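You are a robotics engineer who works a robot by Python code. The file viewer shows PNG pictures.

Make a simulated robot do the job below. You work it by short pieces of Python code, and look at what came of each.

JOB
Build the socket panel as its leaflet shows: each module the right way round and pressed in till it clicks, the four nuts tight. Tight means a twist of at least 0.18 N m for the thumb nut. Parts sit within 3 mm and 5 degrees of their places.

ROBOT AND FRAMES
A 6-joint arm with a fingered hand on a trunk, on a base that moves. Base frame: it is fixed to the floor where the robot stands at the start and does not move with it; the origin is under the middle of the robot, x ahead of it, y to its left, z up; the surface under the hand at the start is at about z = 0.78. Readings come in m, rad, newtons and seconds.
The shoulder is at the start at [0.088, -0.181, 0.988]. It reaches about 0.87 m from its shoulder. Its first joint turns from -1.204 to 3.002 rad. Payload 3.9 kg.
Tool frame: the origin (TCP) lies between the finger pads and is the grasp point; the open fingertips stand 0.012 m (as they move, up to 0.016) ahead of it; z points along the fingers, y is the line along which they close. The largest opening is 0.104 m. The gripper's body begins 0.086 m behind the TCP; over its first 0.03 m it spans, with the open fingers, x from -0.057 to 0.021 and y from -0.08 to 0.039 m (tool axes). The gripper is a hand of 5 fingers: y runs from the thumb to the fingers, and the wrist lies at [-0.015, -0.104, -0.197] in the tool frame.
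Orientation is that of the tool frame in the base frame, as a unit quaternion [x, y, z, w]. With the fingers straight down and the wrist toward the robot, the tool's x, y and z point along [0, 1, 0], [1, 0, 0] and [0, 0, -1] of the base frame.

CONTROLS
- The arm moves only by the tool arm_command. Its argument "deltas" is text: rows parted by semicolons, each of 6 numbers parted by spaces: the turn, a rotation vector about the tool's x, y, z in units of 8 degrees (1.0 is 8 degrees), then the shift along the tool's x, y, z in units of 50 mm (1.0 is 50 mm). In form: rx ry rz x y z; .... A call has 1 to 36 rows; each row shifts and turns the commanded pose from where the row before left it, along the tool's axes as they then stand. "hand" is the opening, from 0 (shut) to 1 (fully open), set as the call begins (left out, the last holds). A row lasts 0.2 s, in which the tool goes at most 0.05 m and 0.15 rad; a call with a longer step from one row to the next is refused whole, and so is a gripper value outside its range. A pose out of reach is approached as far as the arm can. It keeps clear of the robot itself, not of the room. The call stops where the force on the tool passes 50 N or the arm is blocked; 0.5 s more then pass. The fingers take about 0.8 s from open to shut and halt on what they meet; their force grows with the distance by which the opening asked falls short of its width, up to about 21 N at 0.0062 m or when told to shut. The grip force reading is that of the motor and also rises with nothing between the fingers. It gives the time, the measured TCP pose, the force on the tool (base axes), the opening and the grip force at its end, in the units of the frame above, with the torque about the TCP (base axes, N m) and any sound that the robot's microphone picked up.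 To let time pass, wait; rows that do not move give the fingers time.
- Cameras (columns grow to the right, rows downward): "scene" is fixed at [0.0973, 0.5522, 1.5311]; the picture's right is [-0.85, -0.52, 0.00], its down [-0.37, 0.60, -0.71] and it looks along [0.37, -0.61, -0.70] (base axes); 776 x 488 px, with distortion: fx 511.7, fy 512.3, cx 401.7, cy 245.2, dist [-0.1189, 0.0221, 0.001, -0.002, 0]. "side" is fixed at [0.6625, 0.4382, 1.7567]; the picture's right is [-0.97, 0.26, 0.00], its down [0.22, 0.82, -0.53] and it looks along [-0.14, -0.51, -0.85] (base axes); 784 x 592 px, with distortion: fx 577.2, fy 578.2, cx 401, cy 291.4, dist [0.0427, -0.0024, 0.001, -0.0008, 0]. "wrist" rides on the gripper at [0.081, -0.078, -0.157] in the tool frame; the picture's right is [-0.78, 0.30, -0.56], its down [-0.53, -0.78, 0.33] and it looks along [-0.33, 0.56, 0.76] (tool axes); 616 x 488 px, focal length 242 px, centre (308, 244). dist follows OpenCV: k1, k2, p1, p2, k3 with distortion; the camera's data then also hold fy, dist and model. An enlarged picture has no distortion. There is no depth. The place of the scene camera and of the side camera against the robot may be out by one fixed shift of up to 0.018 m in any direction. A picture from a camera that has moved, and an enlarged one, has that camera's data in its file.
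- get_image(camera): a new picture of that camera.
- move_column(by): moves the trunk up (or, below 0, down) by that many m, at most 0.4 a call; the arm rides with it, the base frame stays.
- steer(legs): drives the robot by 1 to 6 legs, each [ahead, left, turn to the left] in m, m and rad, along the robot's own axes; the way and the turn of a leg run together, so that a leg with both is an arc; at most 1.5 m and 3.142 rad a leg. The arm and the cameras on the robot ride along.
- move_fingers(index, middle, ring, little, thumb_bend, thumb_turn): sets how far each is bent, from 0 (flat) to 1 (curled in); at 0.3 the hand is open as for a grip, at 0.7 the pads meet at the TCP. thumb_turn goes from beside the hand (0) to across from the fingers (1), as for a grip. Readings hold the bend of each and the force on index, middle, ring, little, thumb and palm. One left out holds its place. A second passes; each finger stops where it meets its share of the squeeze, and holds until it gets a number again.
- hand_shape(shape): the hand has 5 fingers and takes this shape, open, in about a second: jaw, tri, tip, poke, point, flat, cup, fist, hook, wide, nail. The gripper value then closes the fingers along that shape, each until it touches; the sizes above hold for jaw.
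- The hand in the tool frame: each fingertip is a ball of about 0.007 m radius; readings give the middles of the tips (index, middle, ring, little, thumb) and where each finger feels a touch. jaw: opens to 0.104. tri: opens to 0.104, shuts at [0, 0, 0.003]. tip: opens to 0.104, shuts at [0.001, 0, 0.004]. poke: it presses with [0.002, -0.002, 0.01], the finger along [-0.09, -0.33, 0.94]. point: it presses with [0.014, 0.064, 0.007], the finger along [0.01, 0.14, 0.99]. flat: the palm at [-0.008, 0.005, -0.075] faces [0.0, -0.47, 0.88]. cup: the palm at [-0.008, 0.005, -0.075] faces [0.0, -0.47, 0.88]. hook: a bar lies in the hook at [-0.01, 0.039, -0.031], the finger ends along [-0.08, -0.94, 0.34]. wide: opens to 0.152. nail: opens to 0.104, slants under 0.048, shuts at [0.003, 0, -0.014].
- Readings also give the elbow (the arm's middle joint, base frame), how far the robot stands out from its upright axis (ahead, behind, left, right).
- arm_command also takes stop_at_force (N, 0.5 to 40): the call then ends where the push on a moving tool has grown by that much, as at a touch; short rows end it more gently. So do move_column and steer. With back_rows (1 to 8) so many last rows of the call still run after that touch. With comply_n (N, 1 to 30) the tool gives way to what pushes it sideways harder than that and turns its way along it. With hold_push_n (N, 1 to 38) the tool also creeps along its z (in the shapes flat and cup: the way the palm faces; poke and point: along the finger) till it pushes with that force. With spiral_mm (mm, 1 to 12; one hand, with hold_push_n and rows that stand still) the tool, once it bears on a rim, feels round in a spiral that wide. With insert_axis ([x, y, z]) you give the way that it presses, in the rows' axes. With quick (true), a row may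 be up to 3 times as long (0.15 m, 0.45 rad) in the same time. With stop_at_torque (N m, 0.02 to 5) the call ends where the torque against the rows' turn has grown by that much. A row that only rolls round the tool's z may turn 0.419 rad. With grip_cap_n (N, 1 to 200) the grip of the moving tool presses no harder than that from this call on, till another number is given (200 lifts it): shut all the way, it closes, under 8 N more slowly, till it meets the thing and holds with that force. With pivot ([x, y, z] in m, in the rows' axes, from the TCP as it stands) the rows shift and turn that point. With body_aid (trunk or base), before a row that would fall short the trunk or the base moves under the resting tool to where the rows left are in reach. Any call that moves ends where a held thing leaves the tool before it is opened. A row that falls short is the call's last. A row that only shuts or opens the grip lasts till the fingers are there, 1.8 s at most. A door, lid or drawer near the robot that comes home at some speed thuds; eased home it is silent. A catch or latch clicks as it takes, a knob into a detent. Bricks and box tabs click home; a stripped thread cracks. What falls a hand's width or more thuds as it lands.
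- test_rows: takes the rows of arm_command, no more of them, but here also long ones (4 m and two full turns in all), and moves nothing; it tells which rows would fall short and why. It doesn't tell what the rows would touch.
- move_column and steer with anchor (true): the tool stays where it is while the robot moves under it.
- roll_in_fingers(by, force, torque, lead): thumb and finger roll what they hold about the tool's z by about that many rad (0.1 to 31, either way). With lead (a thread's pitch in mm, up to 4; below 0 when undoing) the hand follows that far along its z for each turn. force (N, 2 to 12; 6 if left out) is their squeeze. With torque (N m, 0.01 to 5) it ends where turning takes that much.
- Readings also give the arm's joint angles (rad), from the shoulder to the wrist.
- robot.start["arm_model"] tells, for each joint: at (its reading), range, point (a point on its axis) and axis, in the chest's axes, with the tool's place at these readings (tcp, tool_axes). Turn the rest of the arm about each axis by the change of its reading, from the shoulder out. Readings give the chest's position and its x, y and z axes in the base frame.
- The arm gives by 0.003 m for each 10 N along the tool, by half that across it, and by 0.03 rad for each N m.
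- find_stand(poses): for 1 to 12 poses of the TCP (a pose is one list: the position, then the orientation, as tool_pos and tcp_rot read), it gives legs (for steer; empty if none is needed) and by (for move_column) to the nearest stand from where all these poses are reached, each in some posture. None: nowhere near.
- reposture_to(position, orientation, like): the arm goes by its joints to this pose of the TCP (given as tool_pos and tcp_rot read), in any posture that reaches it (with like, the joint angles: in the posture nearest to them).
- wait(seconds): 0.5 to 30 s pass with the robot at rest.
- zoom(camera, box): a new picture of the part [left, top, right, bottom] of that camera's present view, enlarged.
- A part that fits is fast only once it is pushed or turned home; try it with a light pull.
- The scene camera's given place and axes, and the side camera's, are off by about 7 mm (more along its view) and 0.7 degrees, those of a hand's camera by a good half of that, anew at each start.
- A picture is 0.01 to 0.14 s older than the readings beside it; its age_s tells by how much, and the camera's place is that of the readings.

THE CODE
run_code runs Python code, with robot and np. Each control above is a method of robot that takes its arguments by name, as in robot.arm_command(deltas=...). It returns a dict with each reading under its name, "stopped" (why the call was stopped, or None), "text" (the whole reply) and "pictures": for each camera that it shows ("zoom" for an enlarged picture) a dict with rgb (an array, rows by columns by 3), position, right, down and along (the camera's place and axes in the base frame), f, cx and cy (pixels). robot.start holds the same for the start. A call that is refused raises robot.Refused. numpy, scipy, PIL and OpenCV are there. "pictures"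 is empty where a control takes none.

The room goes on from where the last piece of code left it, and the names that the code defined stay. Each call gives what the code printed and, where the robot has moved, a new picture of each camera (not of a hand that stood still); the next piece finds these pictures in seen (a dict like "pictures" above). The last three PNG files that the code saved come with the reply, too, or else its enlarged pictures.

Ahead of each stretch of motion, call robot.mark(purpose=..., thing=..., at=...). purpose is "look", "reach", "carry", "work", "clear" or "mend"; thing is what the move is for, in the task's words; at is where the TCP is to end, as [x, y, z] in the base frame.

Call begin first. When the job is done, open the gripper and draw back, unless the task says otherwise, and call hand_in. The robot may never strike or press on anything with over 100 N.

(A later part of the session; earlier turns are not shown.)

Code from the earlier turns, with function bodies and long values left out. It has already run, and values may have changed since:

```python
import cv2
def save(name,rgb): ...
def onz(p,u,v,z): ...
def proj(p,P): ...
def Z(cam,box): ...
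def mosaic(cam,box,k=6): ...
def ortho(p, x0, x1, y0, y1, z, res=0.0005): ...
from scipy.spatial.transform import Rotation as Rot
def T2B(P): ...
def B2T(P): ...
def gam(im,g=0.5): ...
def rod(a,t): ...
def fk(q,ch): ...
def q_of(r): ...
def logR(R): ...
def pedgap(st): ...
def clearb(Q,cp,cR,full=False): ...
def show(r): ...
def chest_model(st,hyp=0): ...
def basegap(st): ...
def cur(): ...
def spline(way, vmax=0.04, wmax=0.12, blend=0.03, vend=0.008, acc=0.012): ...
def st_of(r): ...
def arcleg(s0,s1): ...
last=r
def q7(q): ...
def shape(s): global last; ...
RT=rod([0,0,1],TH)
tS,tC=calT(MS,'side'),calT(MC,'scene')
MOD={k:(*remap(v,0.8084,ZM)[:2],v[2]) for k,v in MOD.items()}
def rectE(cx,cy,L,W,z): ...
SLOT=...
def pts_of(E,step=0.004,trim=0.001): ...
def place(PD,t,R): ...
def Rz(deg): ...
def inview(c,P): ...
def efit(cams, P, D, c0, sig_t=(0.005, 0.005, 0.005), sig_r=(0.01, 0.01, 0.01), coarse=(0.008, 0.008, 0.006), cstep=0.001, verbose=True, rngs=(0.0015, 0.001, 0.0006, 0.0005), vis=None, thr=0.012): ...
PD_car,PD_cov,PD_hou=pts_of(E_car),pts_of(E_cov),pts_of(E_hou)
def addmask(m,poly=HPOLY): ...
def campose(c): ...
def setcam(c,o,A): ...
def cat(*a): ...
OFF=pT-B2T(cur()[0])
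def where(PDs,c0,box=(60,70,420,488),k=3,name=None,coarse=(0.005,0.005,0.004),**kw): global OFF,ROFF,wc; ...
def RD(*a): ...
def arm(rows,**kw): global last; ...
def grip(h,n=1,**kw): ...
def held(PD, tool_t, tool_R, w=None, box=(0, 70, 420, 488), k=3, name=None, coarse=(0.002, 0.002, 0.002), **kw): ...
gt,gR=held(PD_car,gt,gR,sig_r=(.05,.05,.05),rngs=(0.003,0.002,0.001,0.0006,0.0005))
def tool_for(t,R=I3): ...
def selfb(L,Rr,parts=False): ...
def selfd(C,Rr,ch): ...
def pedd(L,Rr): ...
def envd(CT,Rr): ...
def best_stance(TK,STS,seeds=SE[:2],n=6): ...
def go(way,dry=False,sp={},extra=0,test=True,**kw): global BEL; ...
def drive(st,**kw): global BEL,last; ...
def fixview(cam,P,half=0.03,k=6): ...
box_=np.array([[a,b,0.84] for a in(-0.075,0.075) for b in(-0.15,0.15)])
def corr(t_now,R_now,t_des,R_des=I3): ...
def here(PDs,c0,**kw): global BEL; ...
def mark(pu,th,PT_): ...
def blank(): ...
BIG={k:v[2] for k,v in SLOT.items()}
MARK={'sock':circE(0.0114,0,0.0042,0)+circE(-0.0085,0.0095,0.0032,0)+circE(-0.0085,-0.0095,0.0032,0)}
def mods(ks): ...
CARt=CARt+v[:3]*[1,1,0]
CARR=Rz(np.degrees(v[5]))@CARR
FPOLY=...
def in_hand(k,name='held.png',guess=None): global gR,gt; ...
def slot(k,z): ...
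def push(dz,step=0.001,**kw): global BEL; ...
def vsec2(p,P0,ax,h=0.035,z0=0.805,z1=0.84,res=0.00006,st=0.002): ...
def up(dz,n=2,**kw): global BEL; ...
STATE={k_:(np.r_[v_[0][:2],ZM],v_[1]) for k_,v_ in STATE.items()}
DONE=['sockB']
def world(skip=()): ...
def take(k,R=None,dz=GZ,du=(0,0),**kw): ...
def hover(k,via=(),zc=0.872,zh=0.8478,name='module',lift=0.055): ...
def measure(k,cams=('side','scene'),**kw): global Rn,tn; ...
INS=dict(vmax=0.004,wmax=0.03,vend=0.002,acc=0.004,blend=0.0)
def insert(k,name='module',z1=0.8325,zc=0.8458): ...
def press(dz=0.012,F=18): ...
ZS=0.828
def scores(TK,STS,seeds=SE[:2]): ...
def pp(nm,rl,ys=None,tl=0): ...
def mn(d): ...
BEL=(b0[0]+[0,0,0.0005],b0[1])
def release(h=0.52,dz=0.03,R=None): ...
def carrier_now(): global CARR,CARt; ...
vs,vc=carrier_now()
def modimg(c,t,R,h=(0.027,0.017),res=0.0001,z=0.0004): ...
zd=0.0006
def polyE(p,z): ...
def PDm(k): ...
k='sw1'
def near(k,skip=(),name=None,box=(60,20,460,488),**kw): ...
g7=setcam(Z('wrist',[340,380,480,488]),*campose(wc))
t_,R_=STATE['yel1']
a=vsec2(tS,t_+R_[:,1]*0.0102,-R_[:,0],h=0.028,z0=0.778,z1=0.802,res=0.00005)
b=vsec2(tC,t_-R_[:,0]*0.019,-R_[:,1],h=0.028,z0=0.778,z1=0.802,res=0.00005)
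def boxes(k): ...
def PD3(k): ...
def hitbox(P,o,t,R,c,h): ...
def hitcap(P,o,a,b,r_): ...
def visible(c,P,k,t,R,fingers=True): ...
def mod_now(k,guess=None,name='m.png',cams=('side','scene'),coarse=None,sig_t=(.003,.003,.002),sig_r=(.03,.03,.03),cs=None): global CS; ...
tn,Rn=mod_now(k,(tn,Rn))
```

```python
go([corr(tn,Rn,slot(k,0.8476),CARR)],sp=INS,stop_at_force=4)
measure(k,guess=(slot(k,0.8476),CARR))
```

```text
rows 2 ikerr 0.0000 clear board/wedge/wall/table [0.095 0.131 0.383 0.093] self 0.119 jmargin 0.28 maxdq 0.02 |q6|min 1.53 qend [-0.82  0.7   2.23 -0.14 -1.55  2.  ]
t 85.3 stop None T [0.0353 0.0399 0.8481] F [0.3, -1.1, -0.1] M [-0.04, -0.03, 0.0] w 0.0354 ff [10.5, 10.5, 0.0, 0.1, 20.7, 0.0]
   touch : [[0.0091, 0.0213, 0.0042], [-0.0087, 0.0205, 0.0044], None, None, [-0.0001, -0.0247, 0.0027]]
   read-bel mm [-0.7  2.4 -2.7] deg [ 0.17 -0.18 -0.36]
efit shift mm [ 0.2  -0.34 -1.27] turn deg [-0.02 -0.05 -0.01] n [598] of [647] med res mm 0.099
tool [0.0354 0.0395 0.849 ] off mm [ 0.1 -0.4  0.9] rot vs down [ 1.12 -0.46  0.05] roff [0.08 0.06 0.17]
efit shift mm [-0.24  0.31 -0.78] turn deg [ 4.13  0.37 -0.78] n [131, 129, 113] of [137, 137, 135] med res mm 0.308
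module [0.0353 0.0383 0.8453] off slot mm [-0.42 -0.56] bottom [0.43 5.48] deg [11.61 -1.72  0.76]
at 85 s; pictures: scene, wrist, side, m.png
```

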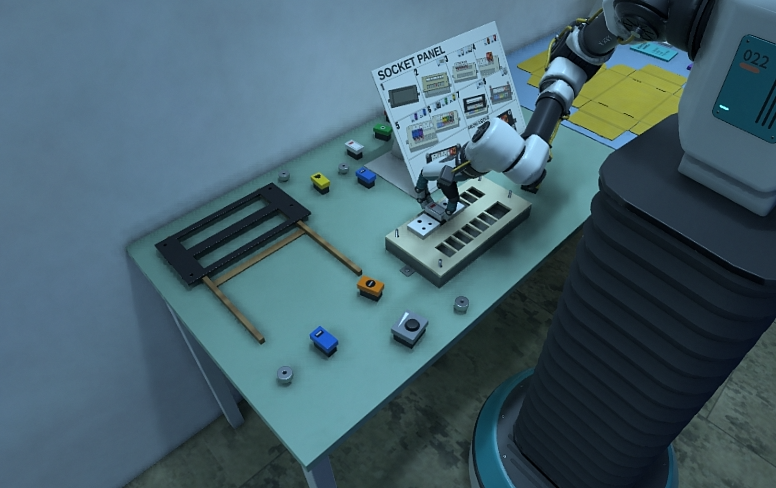

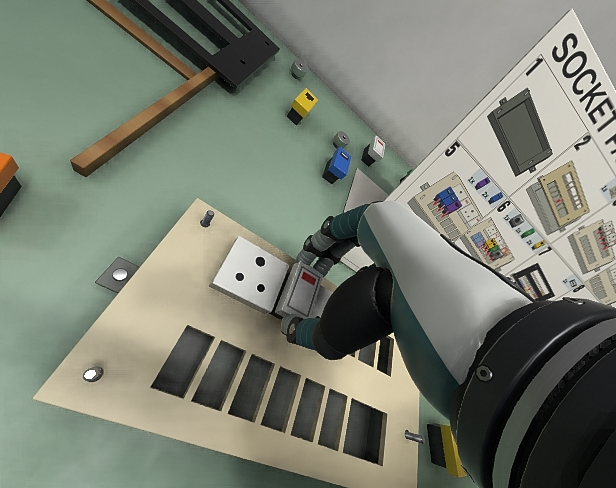

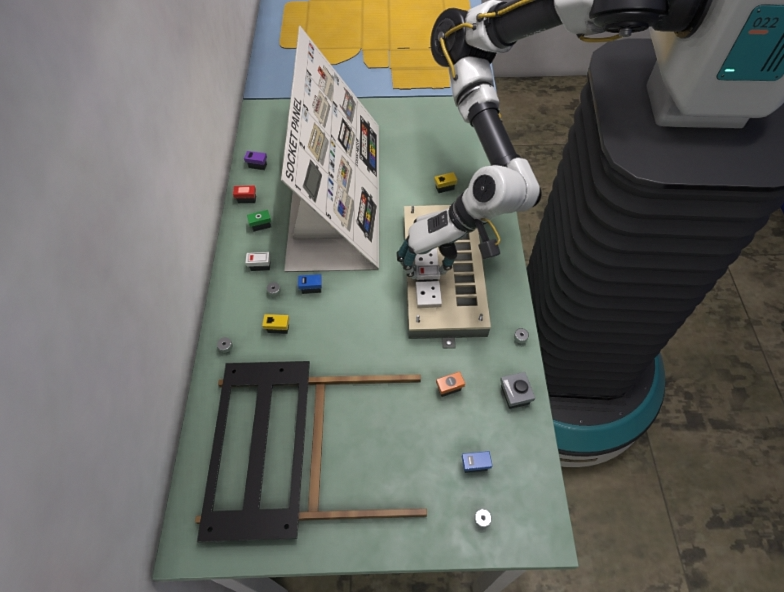

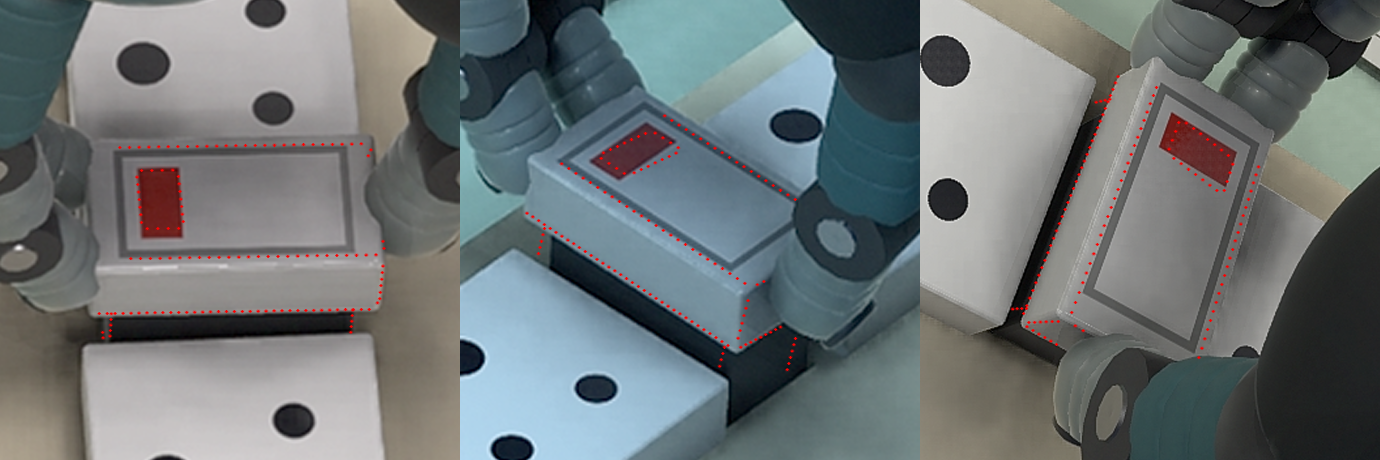

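```python
MARK['sw']=rectE(0.0112,0,0.0064,0.013,zd)+rectE(0,0,0.036,0.020,0.0004)+rectE(0,0,0.0334,0.0172,0.0004)
tn,Rn=mod_now(k,(BEL[0]+BEL[1]@[0.0005,0,0.0025],CARR),coarse=(0.0015,0.0015,0.0015),cs=CS)
```

```text
efit shift mm [-0.03  0.07  0.03] turn deg [ 0.3  -0.09  0.17] n [261, 242, 263] of [262, 259, 266] med res mm 0.102
module [0.0353 0.0399 0.8469] off slot mm [-0.45  0.99] bottom [-0.19  0.64] deg [-0.67 -0.49  0.22]
at 85 s; pictures: m.png
```

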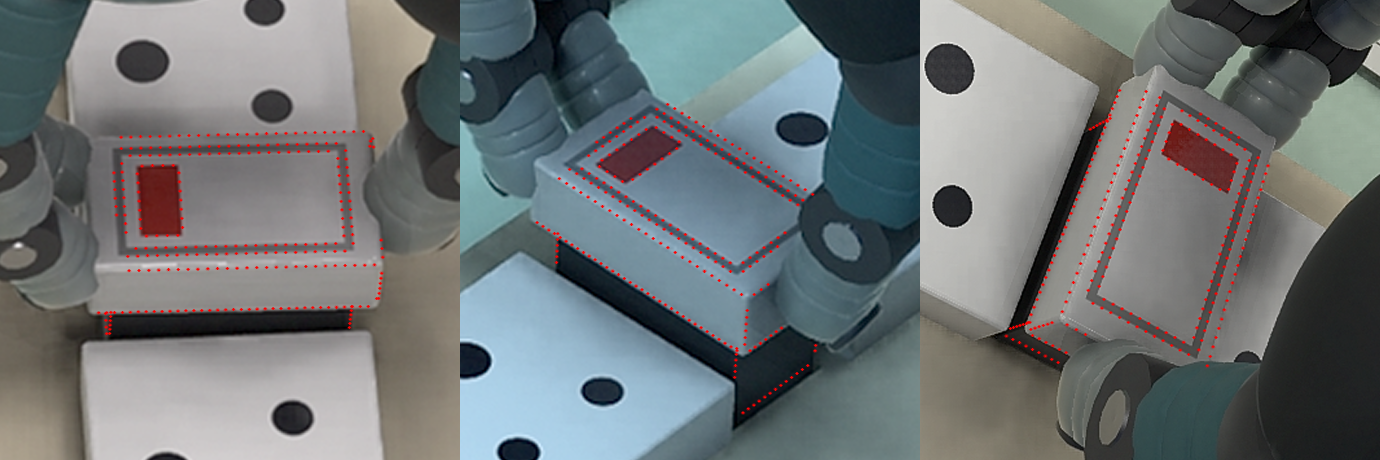

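```python
def press(dz=0.0125,back=0.007,F=24):
    global BEL
    n=int(round(dz/0.0016));d=BEL[1].T@np.array([0,0,-1.])/0.05
    r=arm([np.r_[0,0,0,d*dz/n]]*n+[np.zeros(6)]+[np.r_[0,0,0,-d*back/2]]*2,stop_at_force=F)
    BEL=(BEL[0]-[0,0,dz-back],BEL[1]) if r['stopped'] is None else (np.r_[BEL[0][:2],(B2T(cur()[0])+OFF)[2]],BEL[1]);return r.get('heard')
r=insert(k,'switch module',zc=0.8466)
if r['stopped'] is None: print(press())
measure(k,guess=(slot(k,0.828),CARR),coarse=(0.001,0.001,0.003))
```

```text
rows 5 ikerr 0.0000 clear board/wedge/wall/table [0.087 0.124 0.382 0.078] self 0.120 jmargin 0.29 maxdq 0.02 |q6|min 1.49 qend [-0.8   0.64  2.18 -0.18 -1.49  1.98]
t 86.7 stop stopped in row 5: the force on the tool changed by as much as was asked; the commanded pose now lies on the row's line, as far along as the tool got T [0.0346 0.0379 0.8422] F [-0.7, -0.6, -2.0] M [-0.03, -0.02, -0.02] w 0.0354 ff [10.6, 9.7, 0.0, 0.0, 20.2, 0.0]
   touch : [[0.0087, 0.0214, 0.0037], [-0.0089, 0.0211, 0.0041], None, None, [0.0021, -0.0241, 0.0021]]
   stopped in row 5 : the force on the tool changed by as much as was asked; the commanded pose now lies on the row's line, as far along as the tool got
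   read-bel mm [-1.2 -1.   8.5] deg [-0.23 -0.08  0.22]
efit shift mm [-0.58  1.3   1.11] turn deg [-0.04 -1.19 -0.44] n [599] of [632] med res mm 0.104
tool [0.0362 0.0384 0.8399] off mm [ 1.6  0.5 -2.3] rot vs down [1.49 1.11 0.38] roff [-0.07  1.17  0.35]
efit shift mm [0.09 0.94 1.02] turn deg [-2.35  3.27  0.12] n [161, 185, 147] of [190, 197, 193] med res mm 0.284
module [0.0347 0.0409 0.8292] off slot mm [-1.04  1.98] bottom [-3.21  1.66] deg [-0.6   4.14 -0.06]
at 87 s; pictures: scene, wrist, side, m.png
```

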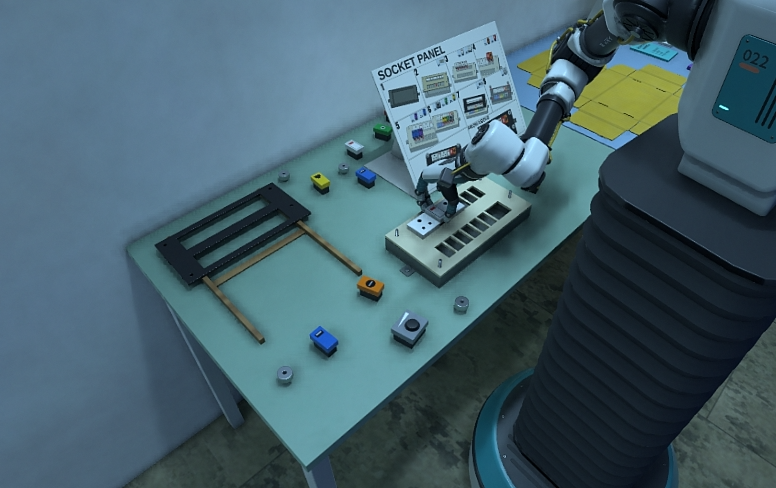

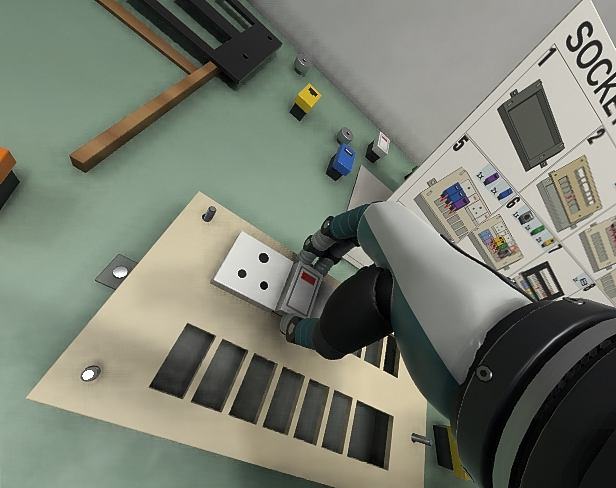

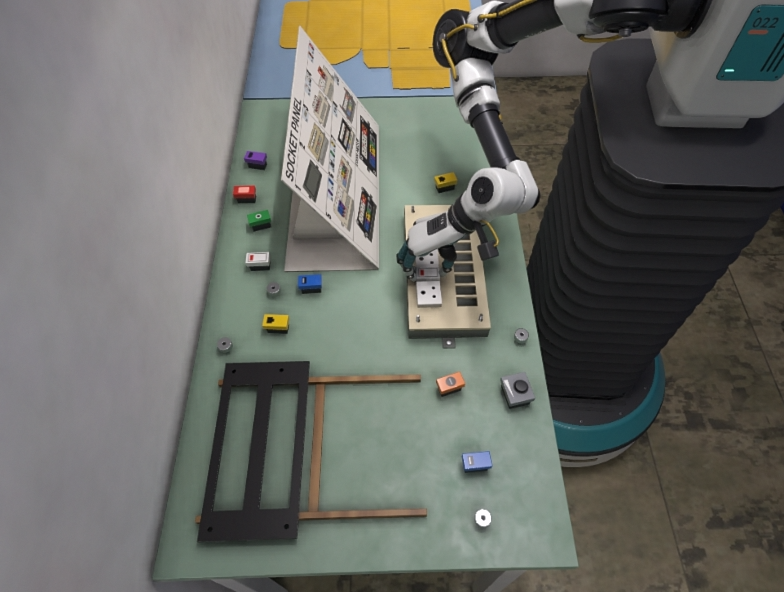

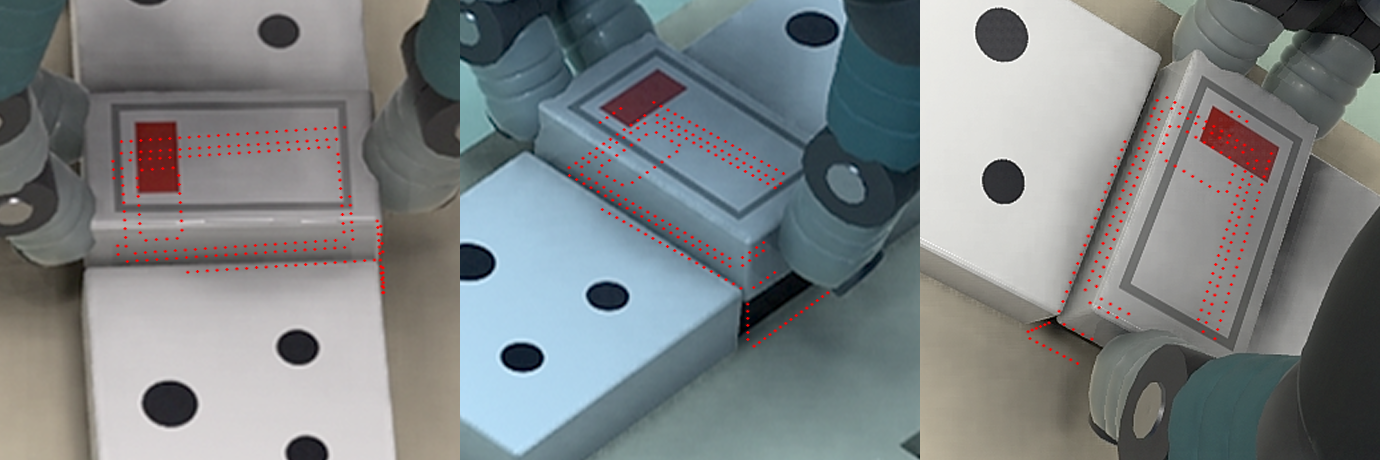

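```python
def measure(k,cams=('side','scene'),guess=None,coarse=(0.0015,0.0015,0.0015),**kw):
    global tn,Rn,gt,gR
    here([place(PD_car,CARt,CARR)],CARt,box=(20,130,460,488),sig_r=(.003,.003,.003),coarse=(0.003,0.003,0.003),cstep=0.0005)
    tn,Rn=mod_now(k,cams=cams,guess=guess,coarse=coarse,**kw);gt,gR=BEL[1].T@(tn-BEL[0]),BEL[1].T@Rn;return tn,Rn
measure(k,guess=(slot(k,0.8398),CARR))
for q in DONE:
    t_,R_=STATE[q];P,D=place(PDm(q),t_,R_);cs=[fixview('side',t_,0.04),fixview('scene',t_,0.04),wc]
    vis=[visible(c,P,k,tn,Rn) for c in cs]
    v=efit(cs,P,D,t_,coarse=None,sig_t=(.001,.001,.001),sig_r=(.001,.001,.02),rngs=(0.001,0.0006,0.0004),vis=vis)
vs=fixview('side',tn,0.04);save('a.png',ortho(wc,0.0,0.07,0.0,0.11,0.8278,0.0001));save('b.png',ortho(vs,0.0,0.07,0.0,0.11,0.8278,0.0001))
```

```text
efit shift mm [-0.56  1.33  1.13] turn deg [-0.01 -1.03 -0.47] n [426] of [457] med res mm 0.098
tool [0.0361 0.0384 0.84  ] off mm [ 1.5  0.6 -2.2] rot vs down [1.46 0.95 0.41] roff [-0.1   1.    0.39]
efit shift mm [-0.01 -0.02 -0.02] turn deg [-0.06 -0.05  0.11] n [218, 200, 212] of [218, 204, 216] med res mm 0.097
module [0.0352 0.0401 0.8398] off slot mm [-0.49  1.22] bottom [-0.53  0.81] deg [-0.78  0.07 -0.49]
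Traceback (most recent call last):
  File "code70", line 9, in <module>
    v=efit(cs,P,D,t_,coarse=None,sig_t=(.001,.001,.001),sig_r=(.001,.001,.02),rngs=(0.001,0.0006,0.0004),vis=vis)
  File "code34", line 70, in efit
    v=least_squares(lambda v:np.r_[f(v),v[:3]/np.array(sig_t),v[3:]/np.array(sig_r)],v,loss='cauchy',x_scale=1e-3).x if False else irls(f,v,np.r_[sig_t,sig_r])
                                                                                                                                   ~~~~^^^^^^^^^^^^^^^^^^^^^^^^
  File "code34", line 76, in irls
    r_=f(v);J=np.stack([(f(v+np.eye(6)[k]*1e-5)-r_)/1e-5 for k in range(6)],1);w=1/(1+(r_/(1.5 if it>2 else 4))**2)*0.25
  File "code34", line 69, in f
    Pm,_=move6(P,D,v,c0);return np.concatenate([((proj(c,Pm[i])-t)*n).sum(1)/pp/0.00012 for c,i,t,n,pp in data])
                                ~~~~~~~~~~~~~~^^^^^^^^^^^^^^^^^^^^^^^^^^^^^^^^^^^^^^^^^^^^^^^^^^^^^^^^^^^^^^^^^^
ValueError: need at least one array to concatenate
at 87 s; pictures: m.png
```

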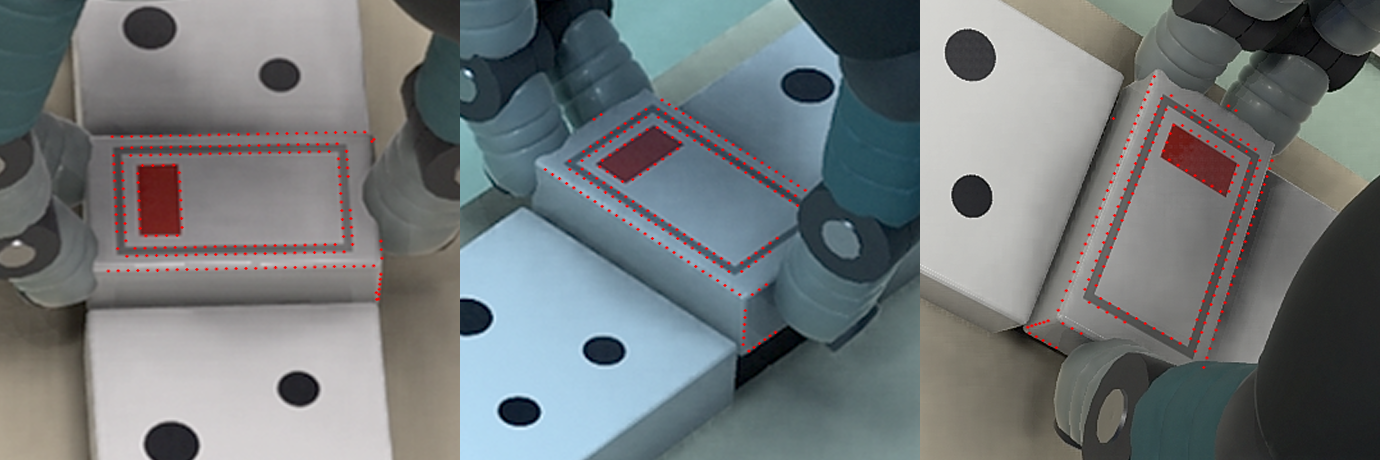

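```python
vs,vc=fixview('side',box_-[0,0,0.02],0.01),fixview('scene',box_-[0,0,0.02],0.01)
PD_c2=pts_of(rectE(0,0,0.1497,0.296,0)+sum([rectE(a,b,0.0388,0.0472 if big else 0.0212,0) for q,(a,b,big) in SLOT.items() if q not in DONE+[k]],[]))
P,D=place(PD_c2,CARt,CARR);v=efit([vs,vc],P,D,CARt,coarse=None,rngs=(0.002,0.0015,0.001,0.0006,0.0005));ct,cR_=CARt+v[:3],Rot.from_rotvec(v[3:]).as_matrix()@CARR
for q in DONE:
    t_=ct+cR_@[*SLOT[q][:2],0.0122];P,D=place(PDm(q),t_,cR_)
    vis=[~hitbox(P,np.array(c['position']),tn,Rn,*boxes(k)[0]) for c in(vs,vc)]
    print(q,end=' ');v=efit([vs,vc],P,D,t_,coarse=None,sig_t=(.001,.001,.001),sig_r=(.001,.001,.02),rngs=(0.001,0.0006,0.0004),vis=vis)
print(cR_.T@(tn-ct)-[*SLOT[k][:2],0],np.degrees(logR(cR_.T@Rn)))
save('a.png',np.vstack([vsec2(c,[0,0.148,0],[-1,0,0],h=0.085,z0=0.8,z1=0.825,res=0.00013) for c in(vs,vc)]));save('b.png',vs['rgb'])
```

```text
efit shift mm [-0.58  0.96  1.34] turn deg [-0.01 -1.29 -0.32] n [384, 473] of [492, 492] med res mm 0.085
sockB efit shift mm [ 0.07 -0.1   0.44] turn deg [0.   0.01 0.9 ] n [99, 96] of [128, 128] med res mm 0.216
sockA efit shift mm [0.05 0.05 0.54] turn deg [0.07 0.02 1.16] n [160, 160] of [160, 160] med res mm 0.069
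[0.0004 0.0005 0.0221] [-0.7607  1.3639 -0.1619]
at 87 s; pictures: a.png, b.png
```

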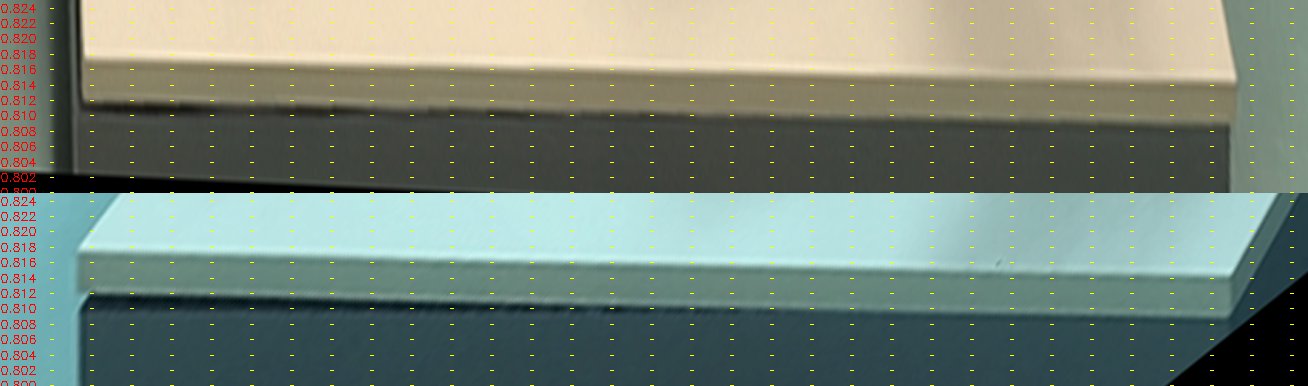

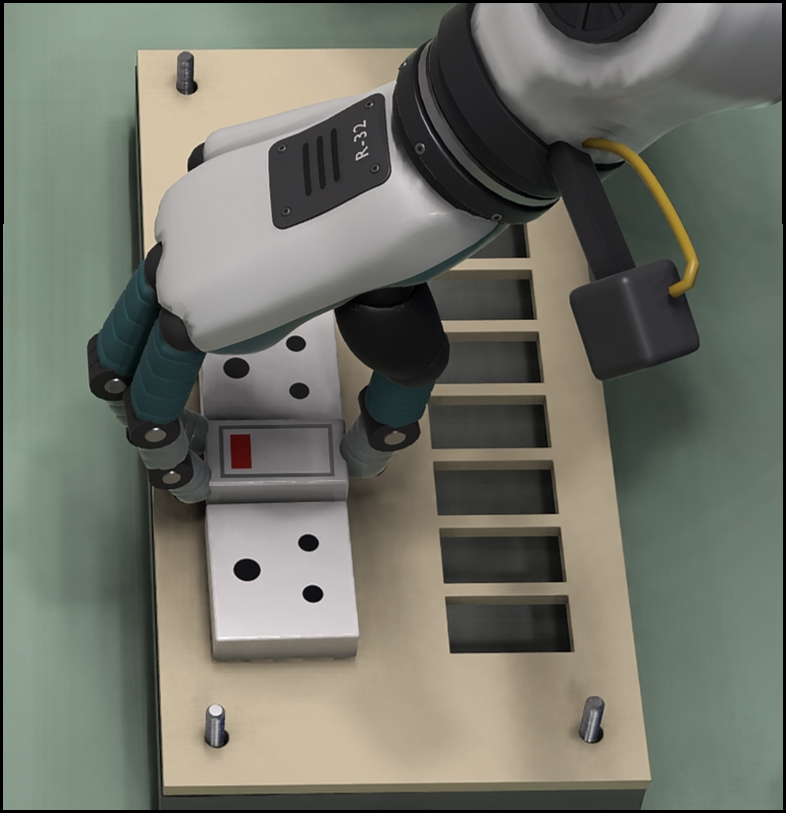

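```python
here([place(PD_car,ct,cR_)],CARt,box=(20,130,460,488),sig_r=(.003,.003,.003),coarse=(0.003,0.003,0.003),cstep=0.0005)
tn,Rn=mod_now(k,guess=(tn,Rn))
CARt=np.array([-0.0003,0.0,0.8156]);CARR=Rz(0.1)
Rd=Rz(0.7)
r=go([corr(tn,Rn,slot(k,0.8375),Rd),corr(tn,Rn,slot(k,0.8325),Rd)],sp=dict(INS,vmax=0.002),stop_at_force=12,extra=2)
if r['stopped'] is None: print(press())
```

```text
efit shift mm [-0.03  0.33 -0.22] turn deg [-0.02  0.05 -0.12] n [422] of [457] med res mm 0.087
tool [0.0354 0.0392 0.842 ] off mm [ 0.8  1.3 -0.2] rot vs down [ 1.47 -0.13  0.08] roff [-0.09 -0.07  0.04]
efit shift mm [-0.02 -0.01 -0.01] turn deg [-0.06 -0.12  0.13] n [206, 183, 201] of [206, 188, 202] med res mm 0.064
module [0.0352 0.04   0.8397] off slot mm [-0.47  1.08] bottom [-0.37  0.54] deg [-1.04 -0.19 -0.66]
rows 4 ikerr 0.0000 clear board/wedge/wall/table [0.086 0.123 0.382 0.078] self 0.120 jmargin 0.31 maxdq 0.01 |q6|min 1.46 qend [-0.82  0.65  2.18 -0.19 -1.46  1.98]
t 88.1 stop None T [0.0356 0.0371 0.8358] F [-0.3, -0.3, 3.1] M [-0.05, -0.01, -0.02] w 0.0357 ff [10.8, 9.9, 0.1, 0.1, 20.8, 0.0]
   mean force : [0.04, -0.61, 3.74]
   touch : [[0.0095, 0.021, 0.0033], [-0.009, 0.0217, 0.0035], None, None, [0.0004, -0.0242, 0.0029]]
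   read-bel mm [0.6 0.2 0.8] deg [ 0.15  0.16 -0.1 ]
t 90.8 stop None T [0.0371 0.0368 0.8315] F [1.4, 0.5, 3.8] M [-0.02, -0.04, -0.06] w 0.036 ff [11.6, 11.2, 0.0, 0.0, 21.1, 0.1]
   touch : [[0.0093, 0.0208, 0.0036], [-0.0089, 0.0206, 0.0037], None, None, [0.0011, -0.0233, 0.0021]]
   heard : snap
snap
at 91 s; pictures: scene, wrist, side, m.png
```

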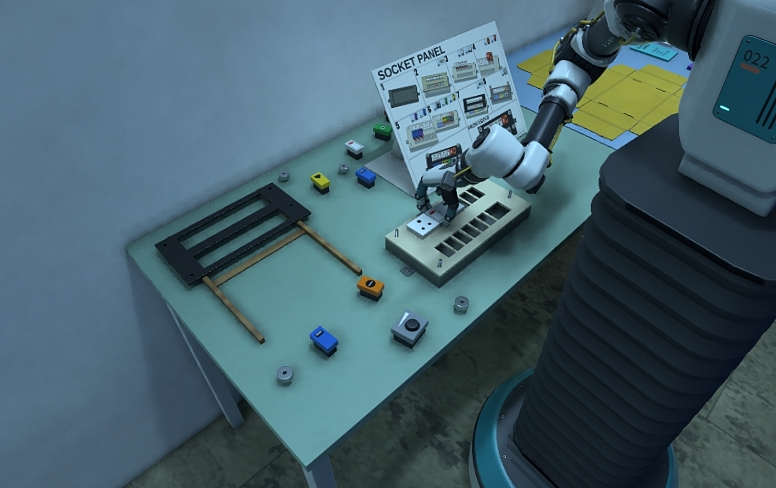

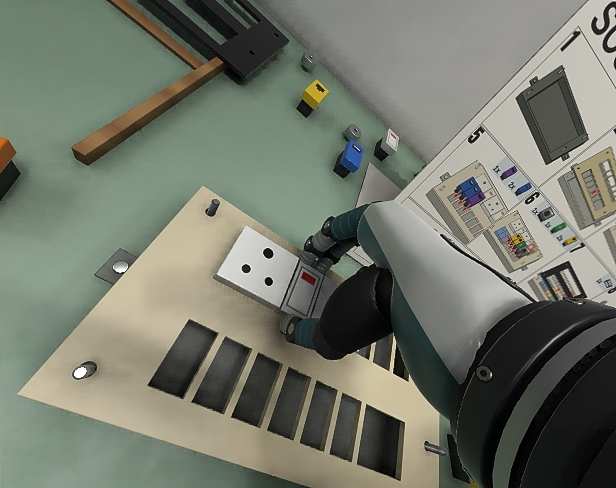

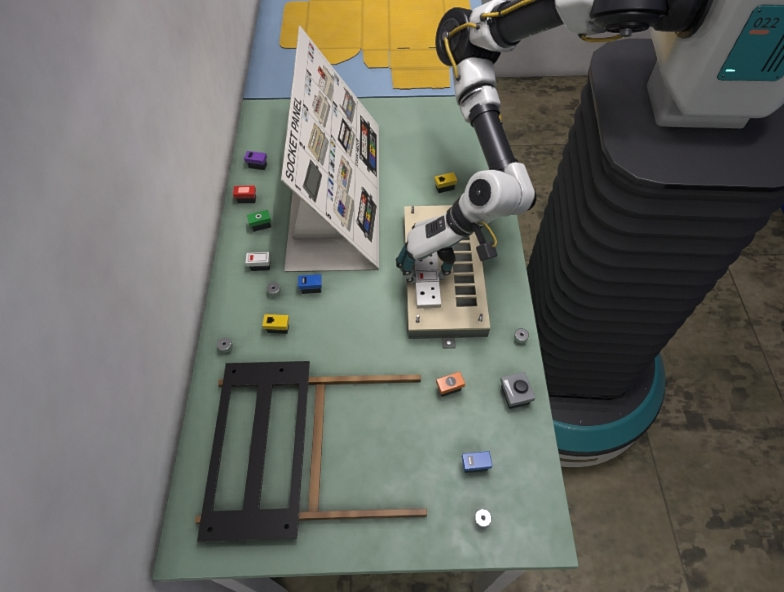

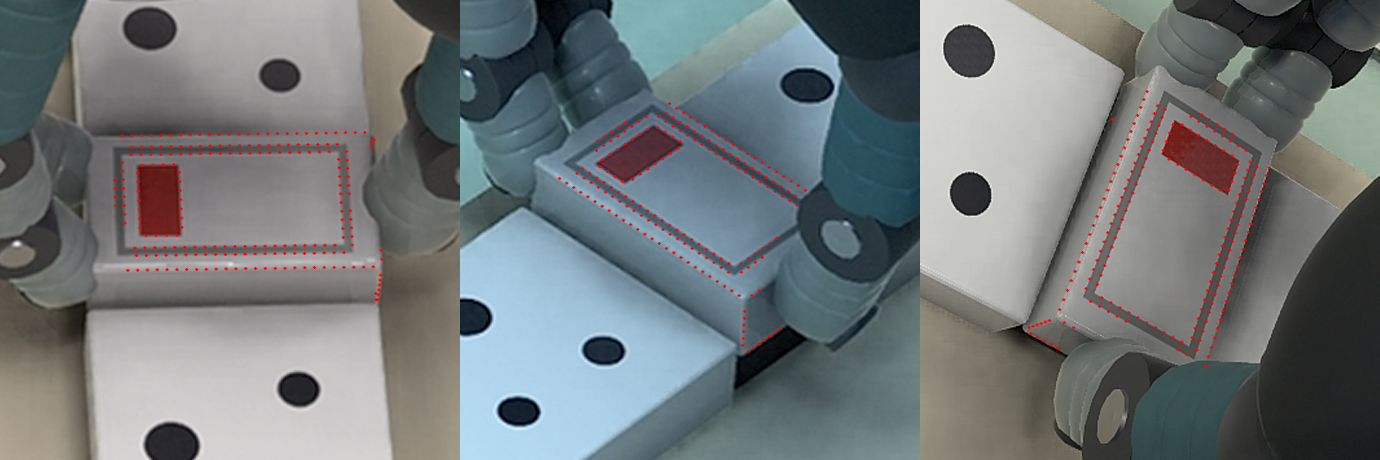

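```python
def sweep(st,q=None,s0=None):
    s0=st_of(last) if s0 is None else np.array(s0);leg=arcleg(s0,st);q=q_of(last) if q is None else q;out=[]
    for t in np.linspace(0,1,13):
        th=leg[2]*t;k_=1 if abs(th)<1e-6 else np.sin(th/2)/(th/2);d=rod([0,0,1],s0[2]+th/2)[:2,:2]@np.array(leg[:2])*t*k_;s=(s0[0]+d[0],s0[1]+d[1],s0[2]+th,s0[3])
        ch=chest_model(s);out.append([*clearb(q[None],*ch,True).min((1,2)),pedgap(s).min(),basegap(s).min(),*B2T(fk(q,ch)[0])])
    out=np.array(out);print('sweep min',out[:,:6].min(0).round(3),'tcp path',out[::4,6:].round(3).tolist());return out
def drive(st,**kw):
    global last,BEL
    o=sweep(st);assert o[:,:4].min()>0.01 and o[:,4].min()>0.012 and o[:,5].min()>0.008
    r=robot.steer(legs=[arcleg(st_of(last),st)],**kw);last=r;show(r);print('stance',st_of(r));BEL=(B2T(cur()[0])+OFF,RT.T@cur()[1]);return r
def done(k,name,h=0.52,dz=0.035):
    global BEL
    DONE.append(k);STATE[k]=(slot(k,ZS),CARR);mark('clear',name,BEL[0]+[0,0,dz]);BEL=(BEL[0]+[0,0,0.001],BEL[1]);release(h,dz)
done(k,'switch module');OFF=np.array([0.0003,0.0007,-0.0003])
STS=[(X,Y,np.radians(h),0.299) for X in np.arange(-0.45,-0.38,0.01) for Y in np.arange(0.06,0.26,0.015) for h in(38,45,52,60)]
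STS=[s for s in STS if pedgap(s).min()>0.025]
TK={**{a+'1':b for a,b in pp('sw2',-35).items()},**{a+'2':b for a,b in pp('orange',0).items()}}
SB2=best_stance(TK,STS,n=4)
```

```text
t 92.2 stop None T [0.0358 0.0362 0.8312] F [-0.7, 0.0, 3.6] M [-0.04, -0.08, 0.01] w 0.0562 ff [0.1, 2.9, 0.1, 0.0, 0.0, 0.0]
   mean force : [-0.26, 0.63, 2.86]
   touch : [None, [-0.013, 0.0361, 0.0116], None, None, None]
   tips [[0.009, 0.0333, 0.0034], [-0.0083, 0.0374, 0.0039], [-0.0007, -0.036, 0.0028]] gripF 0.1
rows 3 ikerr 0.0000 clear board/wedge/wall/table [0.089 0.126 0.382 0.084] self 0.121 jmargin 0.22 maxdq 0.09 |q6|min 1.48 qend [-0.92  0.85  2.29 -0.09 -1.52  2.16]
t 93.3 stop None T [0.0377 0.0372 0.8653] F [-0.5, -0.5, 0.7] M [-0.01, -0.01, 0.02] w 0.0548 ff [0.0, 0.0, 0.1, 0.1, 0.1, 0.0]
   read-bel mm [ 2.7  0.3 -0.2] deg [ 0.15  0.17 -0.19]
[-0.45   0.06   0.663  0.299] -1.0 {'p1': -1.0, 'pu1': -1.0, 's1': -0.001, 'u1': -0.001, 'p2': -0.087, 'pu2': -0.082, 's2': 0.064, 'u2': 0.048}
[-0.45   0.06   0.785  0.299] -1.0 {'p1': -1.0, 'pu1': -1.0, 's1': 0.041, 'u1': 0.047, 'p2': -0.087, 'pu2': -0.083, 's2': 0.033, 'u2': -1.0}
[-0.45   0.06   0.908  0.299] -1.0 {'p1': -1.0, 'pu1': -1.0, 's1': 0.057, 'u1': 0.042, 'p2': -0.058, 'pu2': -0.063, 's2': -1.0, 'u2': -1.0}
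[-0.45   0.06   1.047  0.299] -1.0 {'p1': -1.0, 'pu1': 0.051, 's1': 0.045, 'u1': 0.029, 'p2': -0.009, 'pu2': -0.009, 's2': -1.0, 'u2': -1.0}
at 93 s; pictures: scene, wrist, side
```

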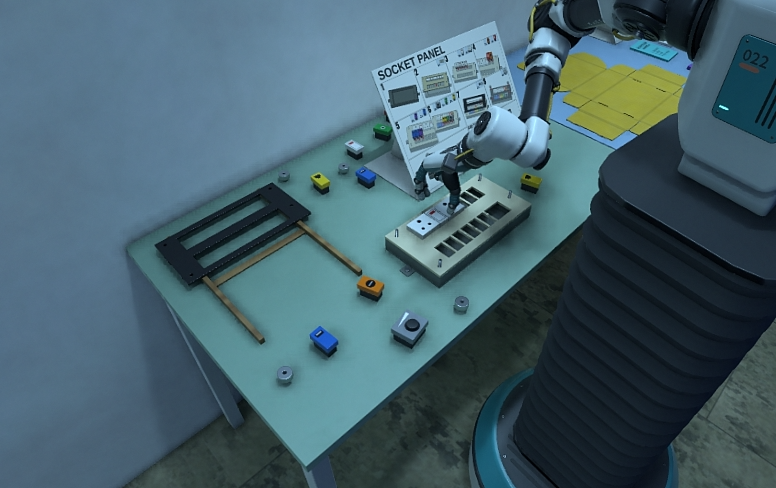

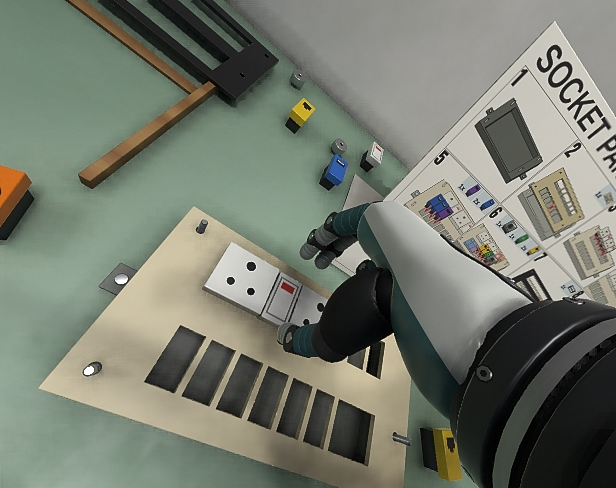

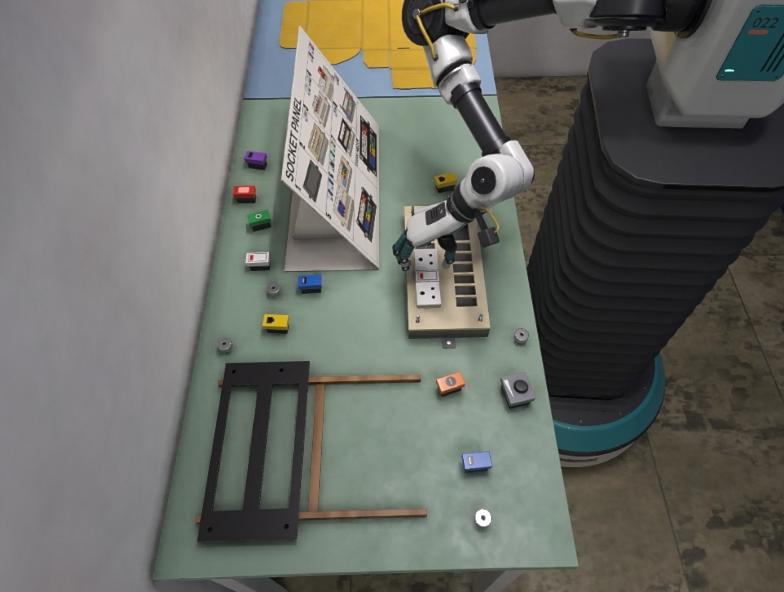

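```python
SB2=best_stance(pp('sw2',-35),STS,n=6)
k='sw2';m=MOD[k];mark('reach','switch module',(m[0],m[1],0.8135))
SB2=(-0.41,0.12,np.radians(52),0.299);print({a:b.round(3) for a,b in scores(pp('sw2',-35),[SB2]).items()},pedgap(SB2).min())
drive(SB2)
shape('tip')
```

```text
[-0.4    0.12   0.785  0.299] 0.055 {'p': 0.058, 'pu': 0.055, 's': 0.064, 'u': 0.056}
[-0.4    0.135  0.785  0.299] 0.054 {'p': 0.063, 'pu': 0.055, 's': 0.072, 'u': 0.054}
[-0.4    0.15   0.785  0.299] 0.052 {'p': 0.067, 'pu': 0.055, 's': 0.07, 'u': 0.052}
[-0.4    0.165  0.785  0.299] 0.05 {'p': 0.067, 'pu': 0.055, 's': 0.068, 'u': 0.05}
[-0.41   0.195  0.785  0.299] 0.048 {'p': 0.049, 'pu': 0.055, 's': 0.058, 'u': 0.048}
[-0.4    0.18   0.785  0.299] 0.048 {'p': 0.067, 'pu': 0.055, 's': 0.064, 'u': 0.048}
{'p': array([0.067]), 'pu': array([0.055]), 's': array([0.062]), 'u': array([0.046])} 0.039108066282814324
sweep min [0.097 0.125 0.38  0.11  0.039 0.167] tcp path [[0.034, 0.04, 0.867], [0.037, 0.022, 0.867], [0.038, 0.003, 0.867], [0.034, -0.016, 0.867]]
t 95.8 stop None T [ 0.0342 -0.0205  0.8635] F [-0.2, 0.4, -0.2] M [-0.02, 0.01, -0.01] w 0.0542 ff [0.0, 0.0, 0.0, 0.1, 0.1, 0.0]
stance [-0.4106  0.1178  0.9069  0.298 ]
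tip 0.0961 [0.31, 0.9, 0.95, 0.96, 0.35, 0.98] [[0.0002, 0.0567, 0.0024], [-0.0092, -0.0038, -0.0419], [-0.0241, -0.0065, -0.0548], [-0.0356, -0.0077, -0.0619], [-0.0004, -0.0572, 0.0021]]
at 97 s; pictures: scene, wrist, side
```

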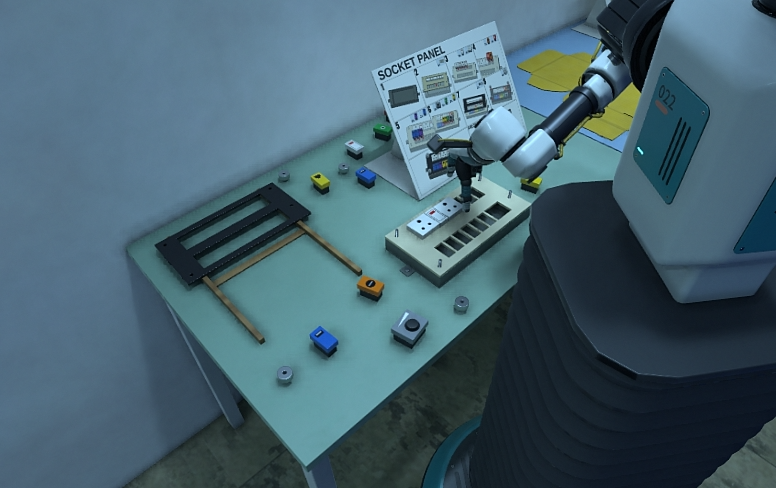

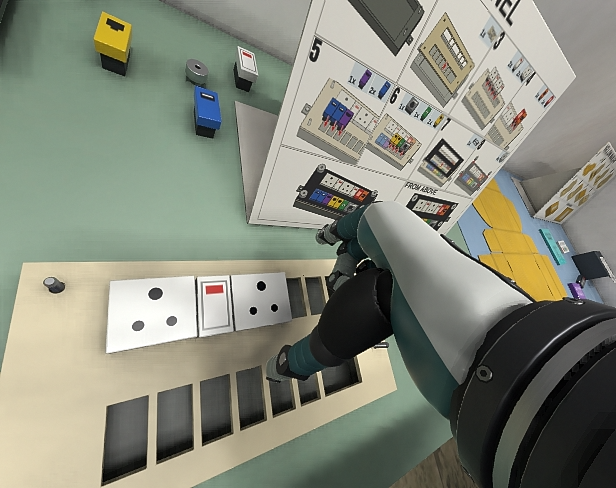

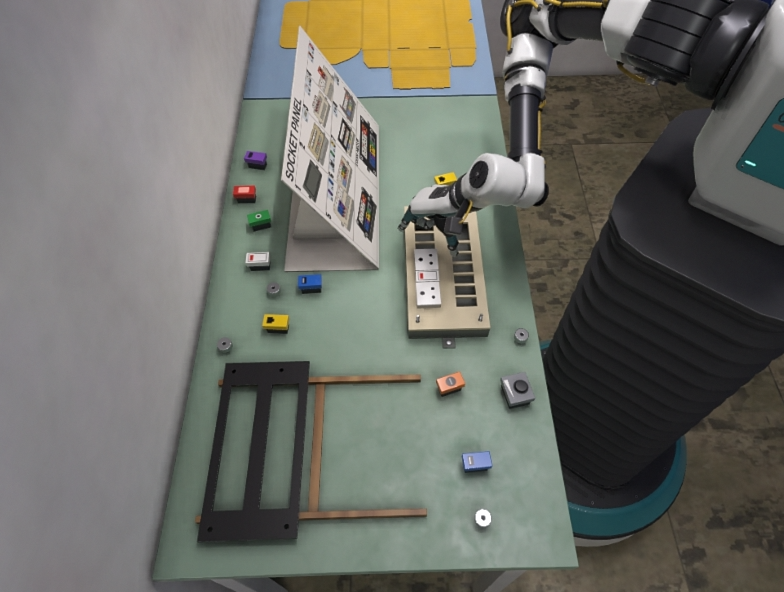

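```python
vs,vc=carrier_now()
here([place(PD_car,CARt,CARR)]+mods(['blue1','yel1','sw2']),CARt,box=(0,0,460,488),sig_r=(.005,.005,.005))
def tipclear(poses,yo=0.04):
    C=np.array([B2T(p+R@np.array([0,s_*yo,0.005])) for p,R in poses for s_ in(-1,1)]);return envd(C,np.full(len(C),0.011))[:3].min(1)
way=[((0.1,0.05,0.872),RD(-15,0,-12)),((0.26,0.055,0.87),RD(0,0,-30)),((m[0],0.0,0.86),RD(m[2],0,-35)),((m[0],m[1]+0.004,0.836),RD(m[2],0,-35))]
print(tipclear(spline([(T2B(BEL[0]),RT@BEL[1])]+[(T2B(a),RT@b) for a,b in way])))
go(way,dry=True,sp=dict(vmax=0.035,vend=0.005))
```

```text
efit shift mm [ 0.59  0.64 -0.11] turn deg [-0.01 -0.05 -0.13] n [447, 476] of [492, 492] med res mm 0.098
carrier [0.0003 0.0006 0.8156] -0.031229668495721268
efit shift mm [-1.29 -0.52  0.2 ] turn deg [-0.14 -0.06 -0.08] n [812] of [912] med res mm 0.093
tool [ 0.0342 -0.0214  0.8648] off mm [0.4 0.8 0.7] rot vs down [  2.77  -0.56 -32.28] roff [ 0.04 -0.07  0.09]
[0.0384 0.0604 0.0447]
rows 15 ikerr 0.0000 clear board/wedge/wall/table [0.022 0.086 0.048 0.067] self 0.127 jmargin 0.24 maxdq 0.27 |q6|min 0.98 qend [ 0.42  0.61  0.7  -0.33 -0.98  0.62]
15 every row is in reach
at 104 s; pictures: scene, wrist, side, 574_zoom.png, 575_zoom.png, 576_zoom.png
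```

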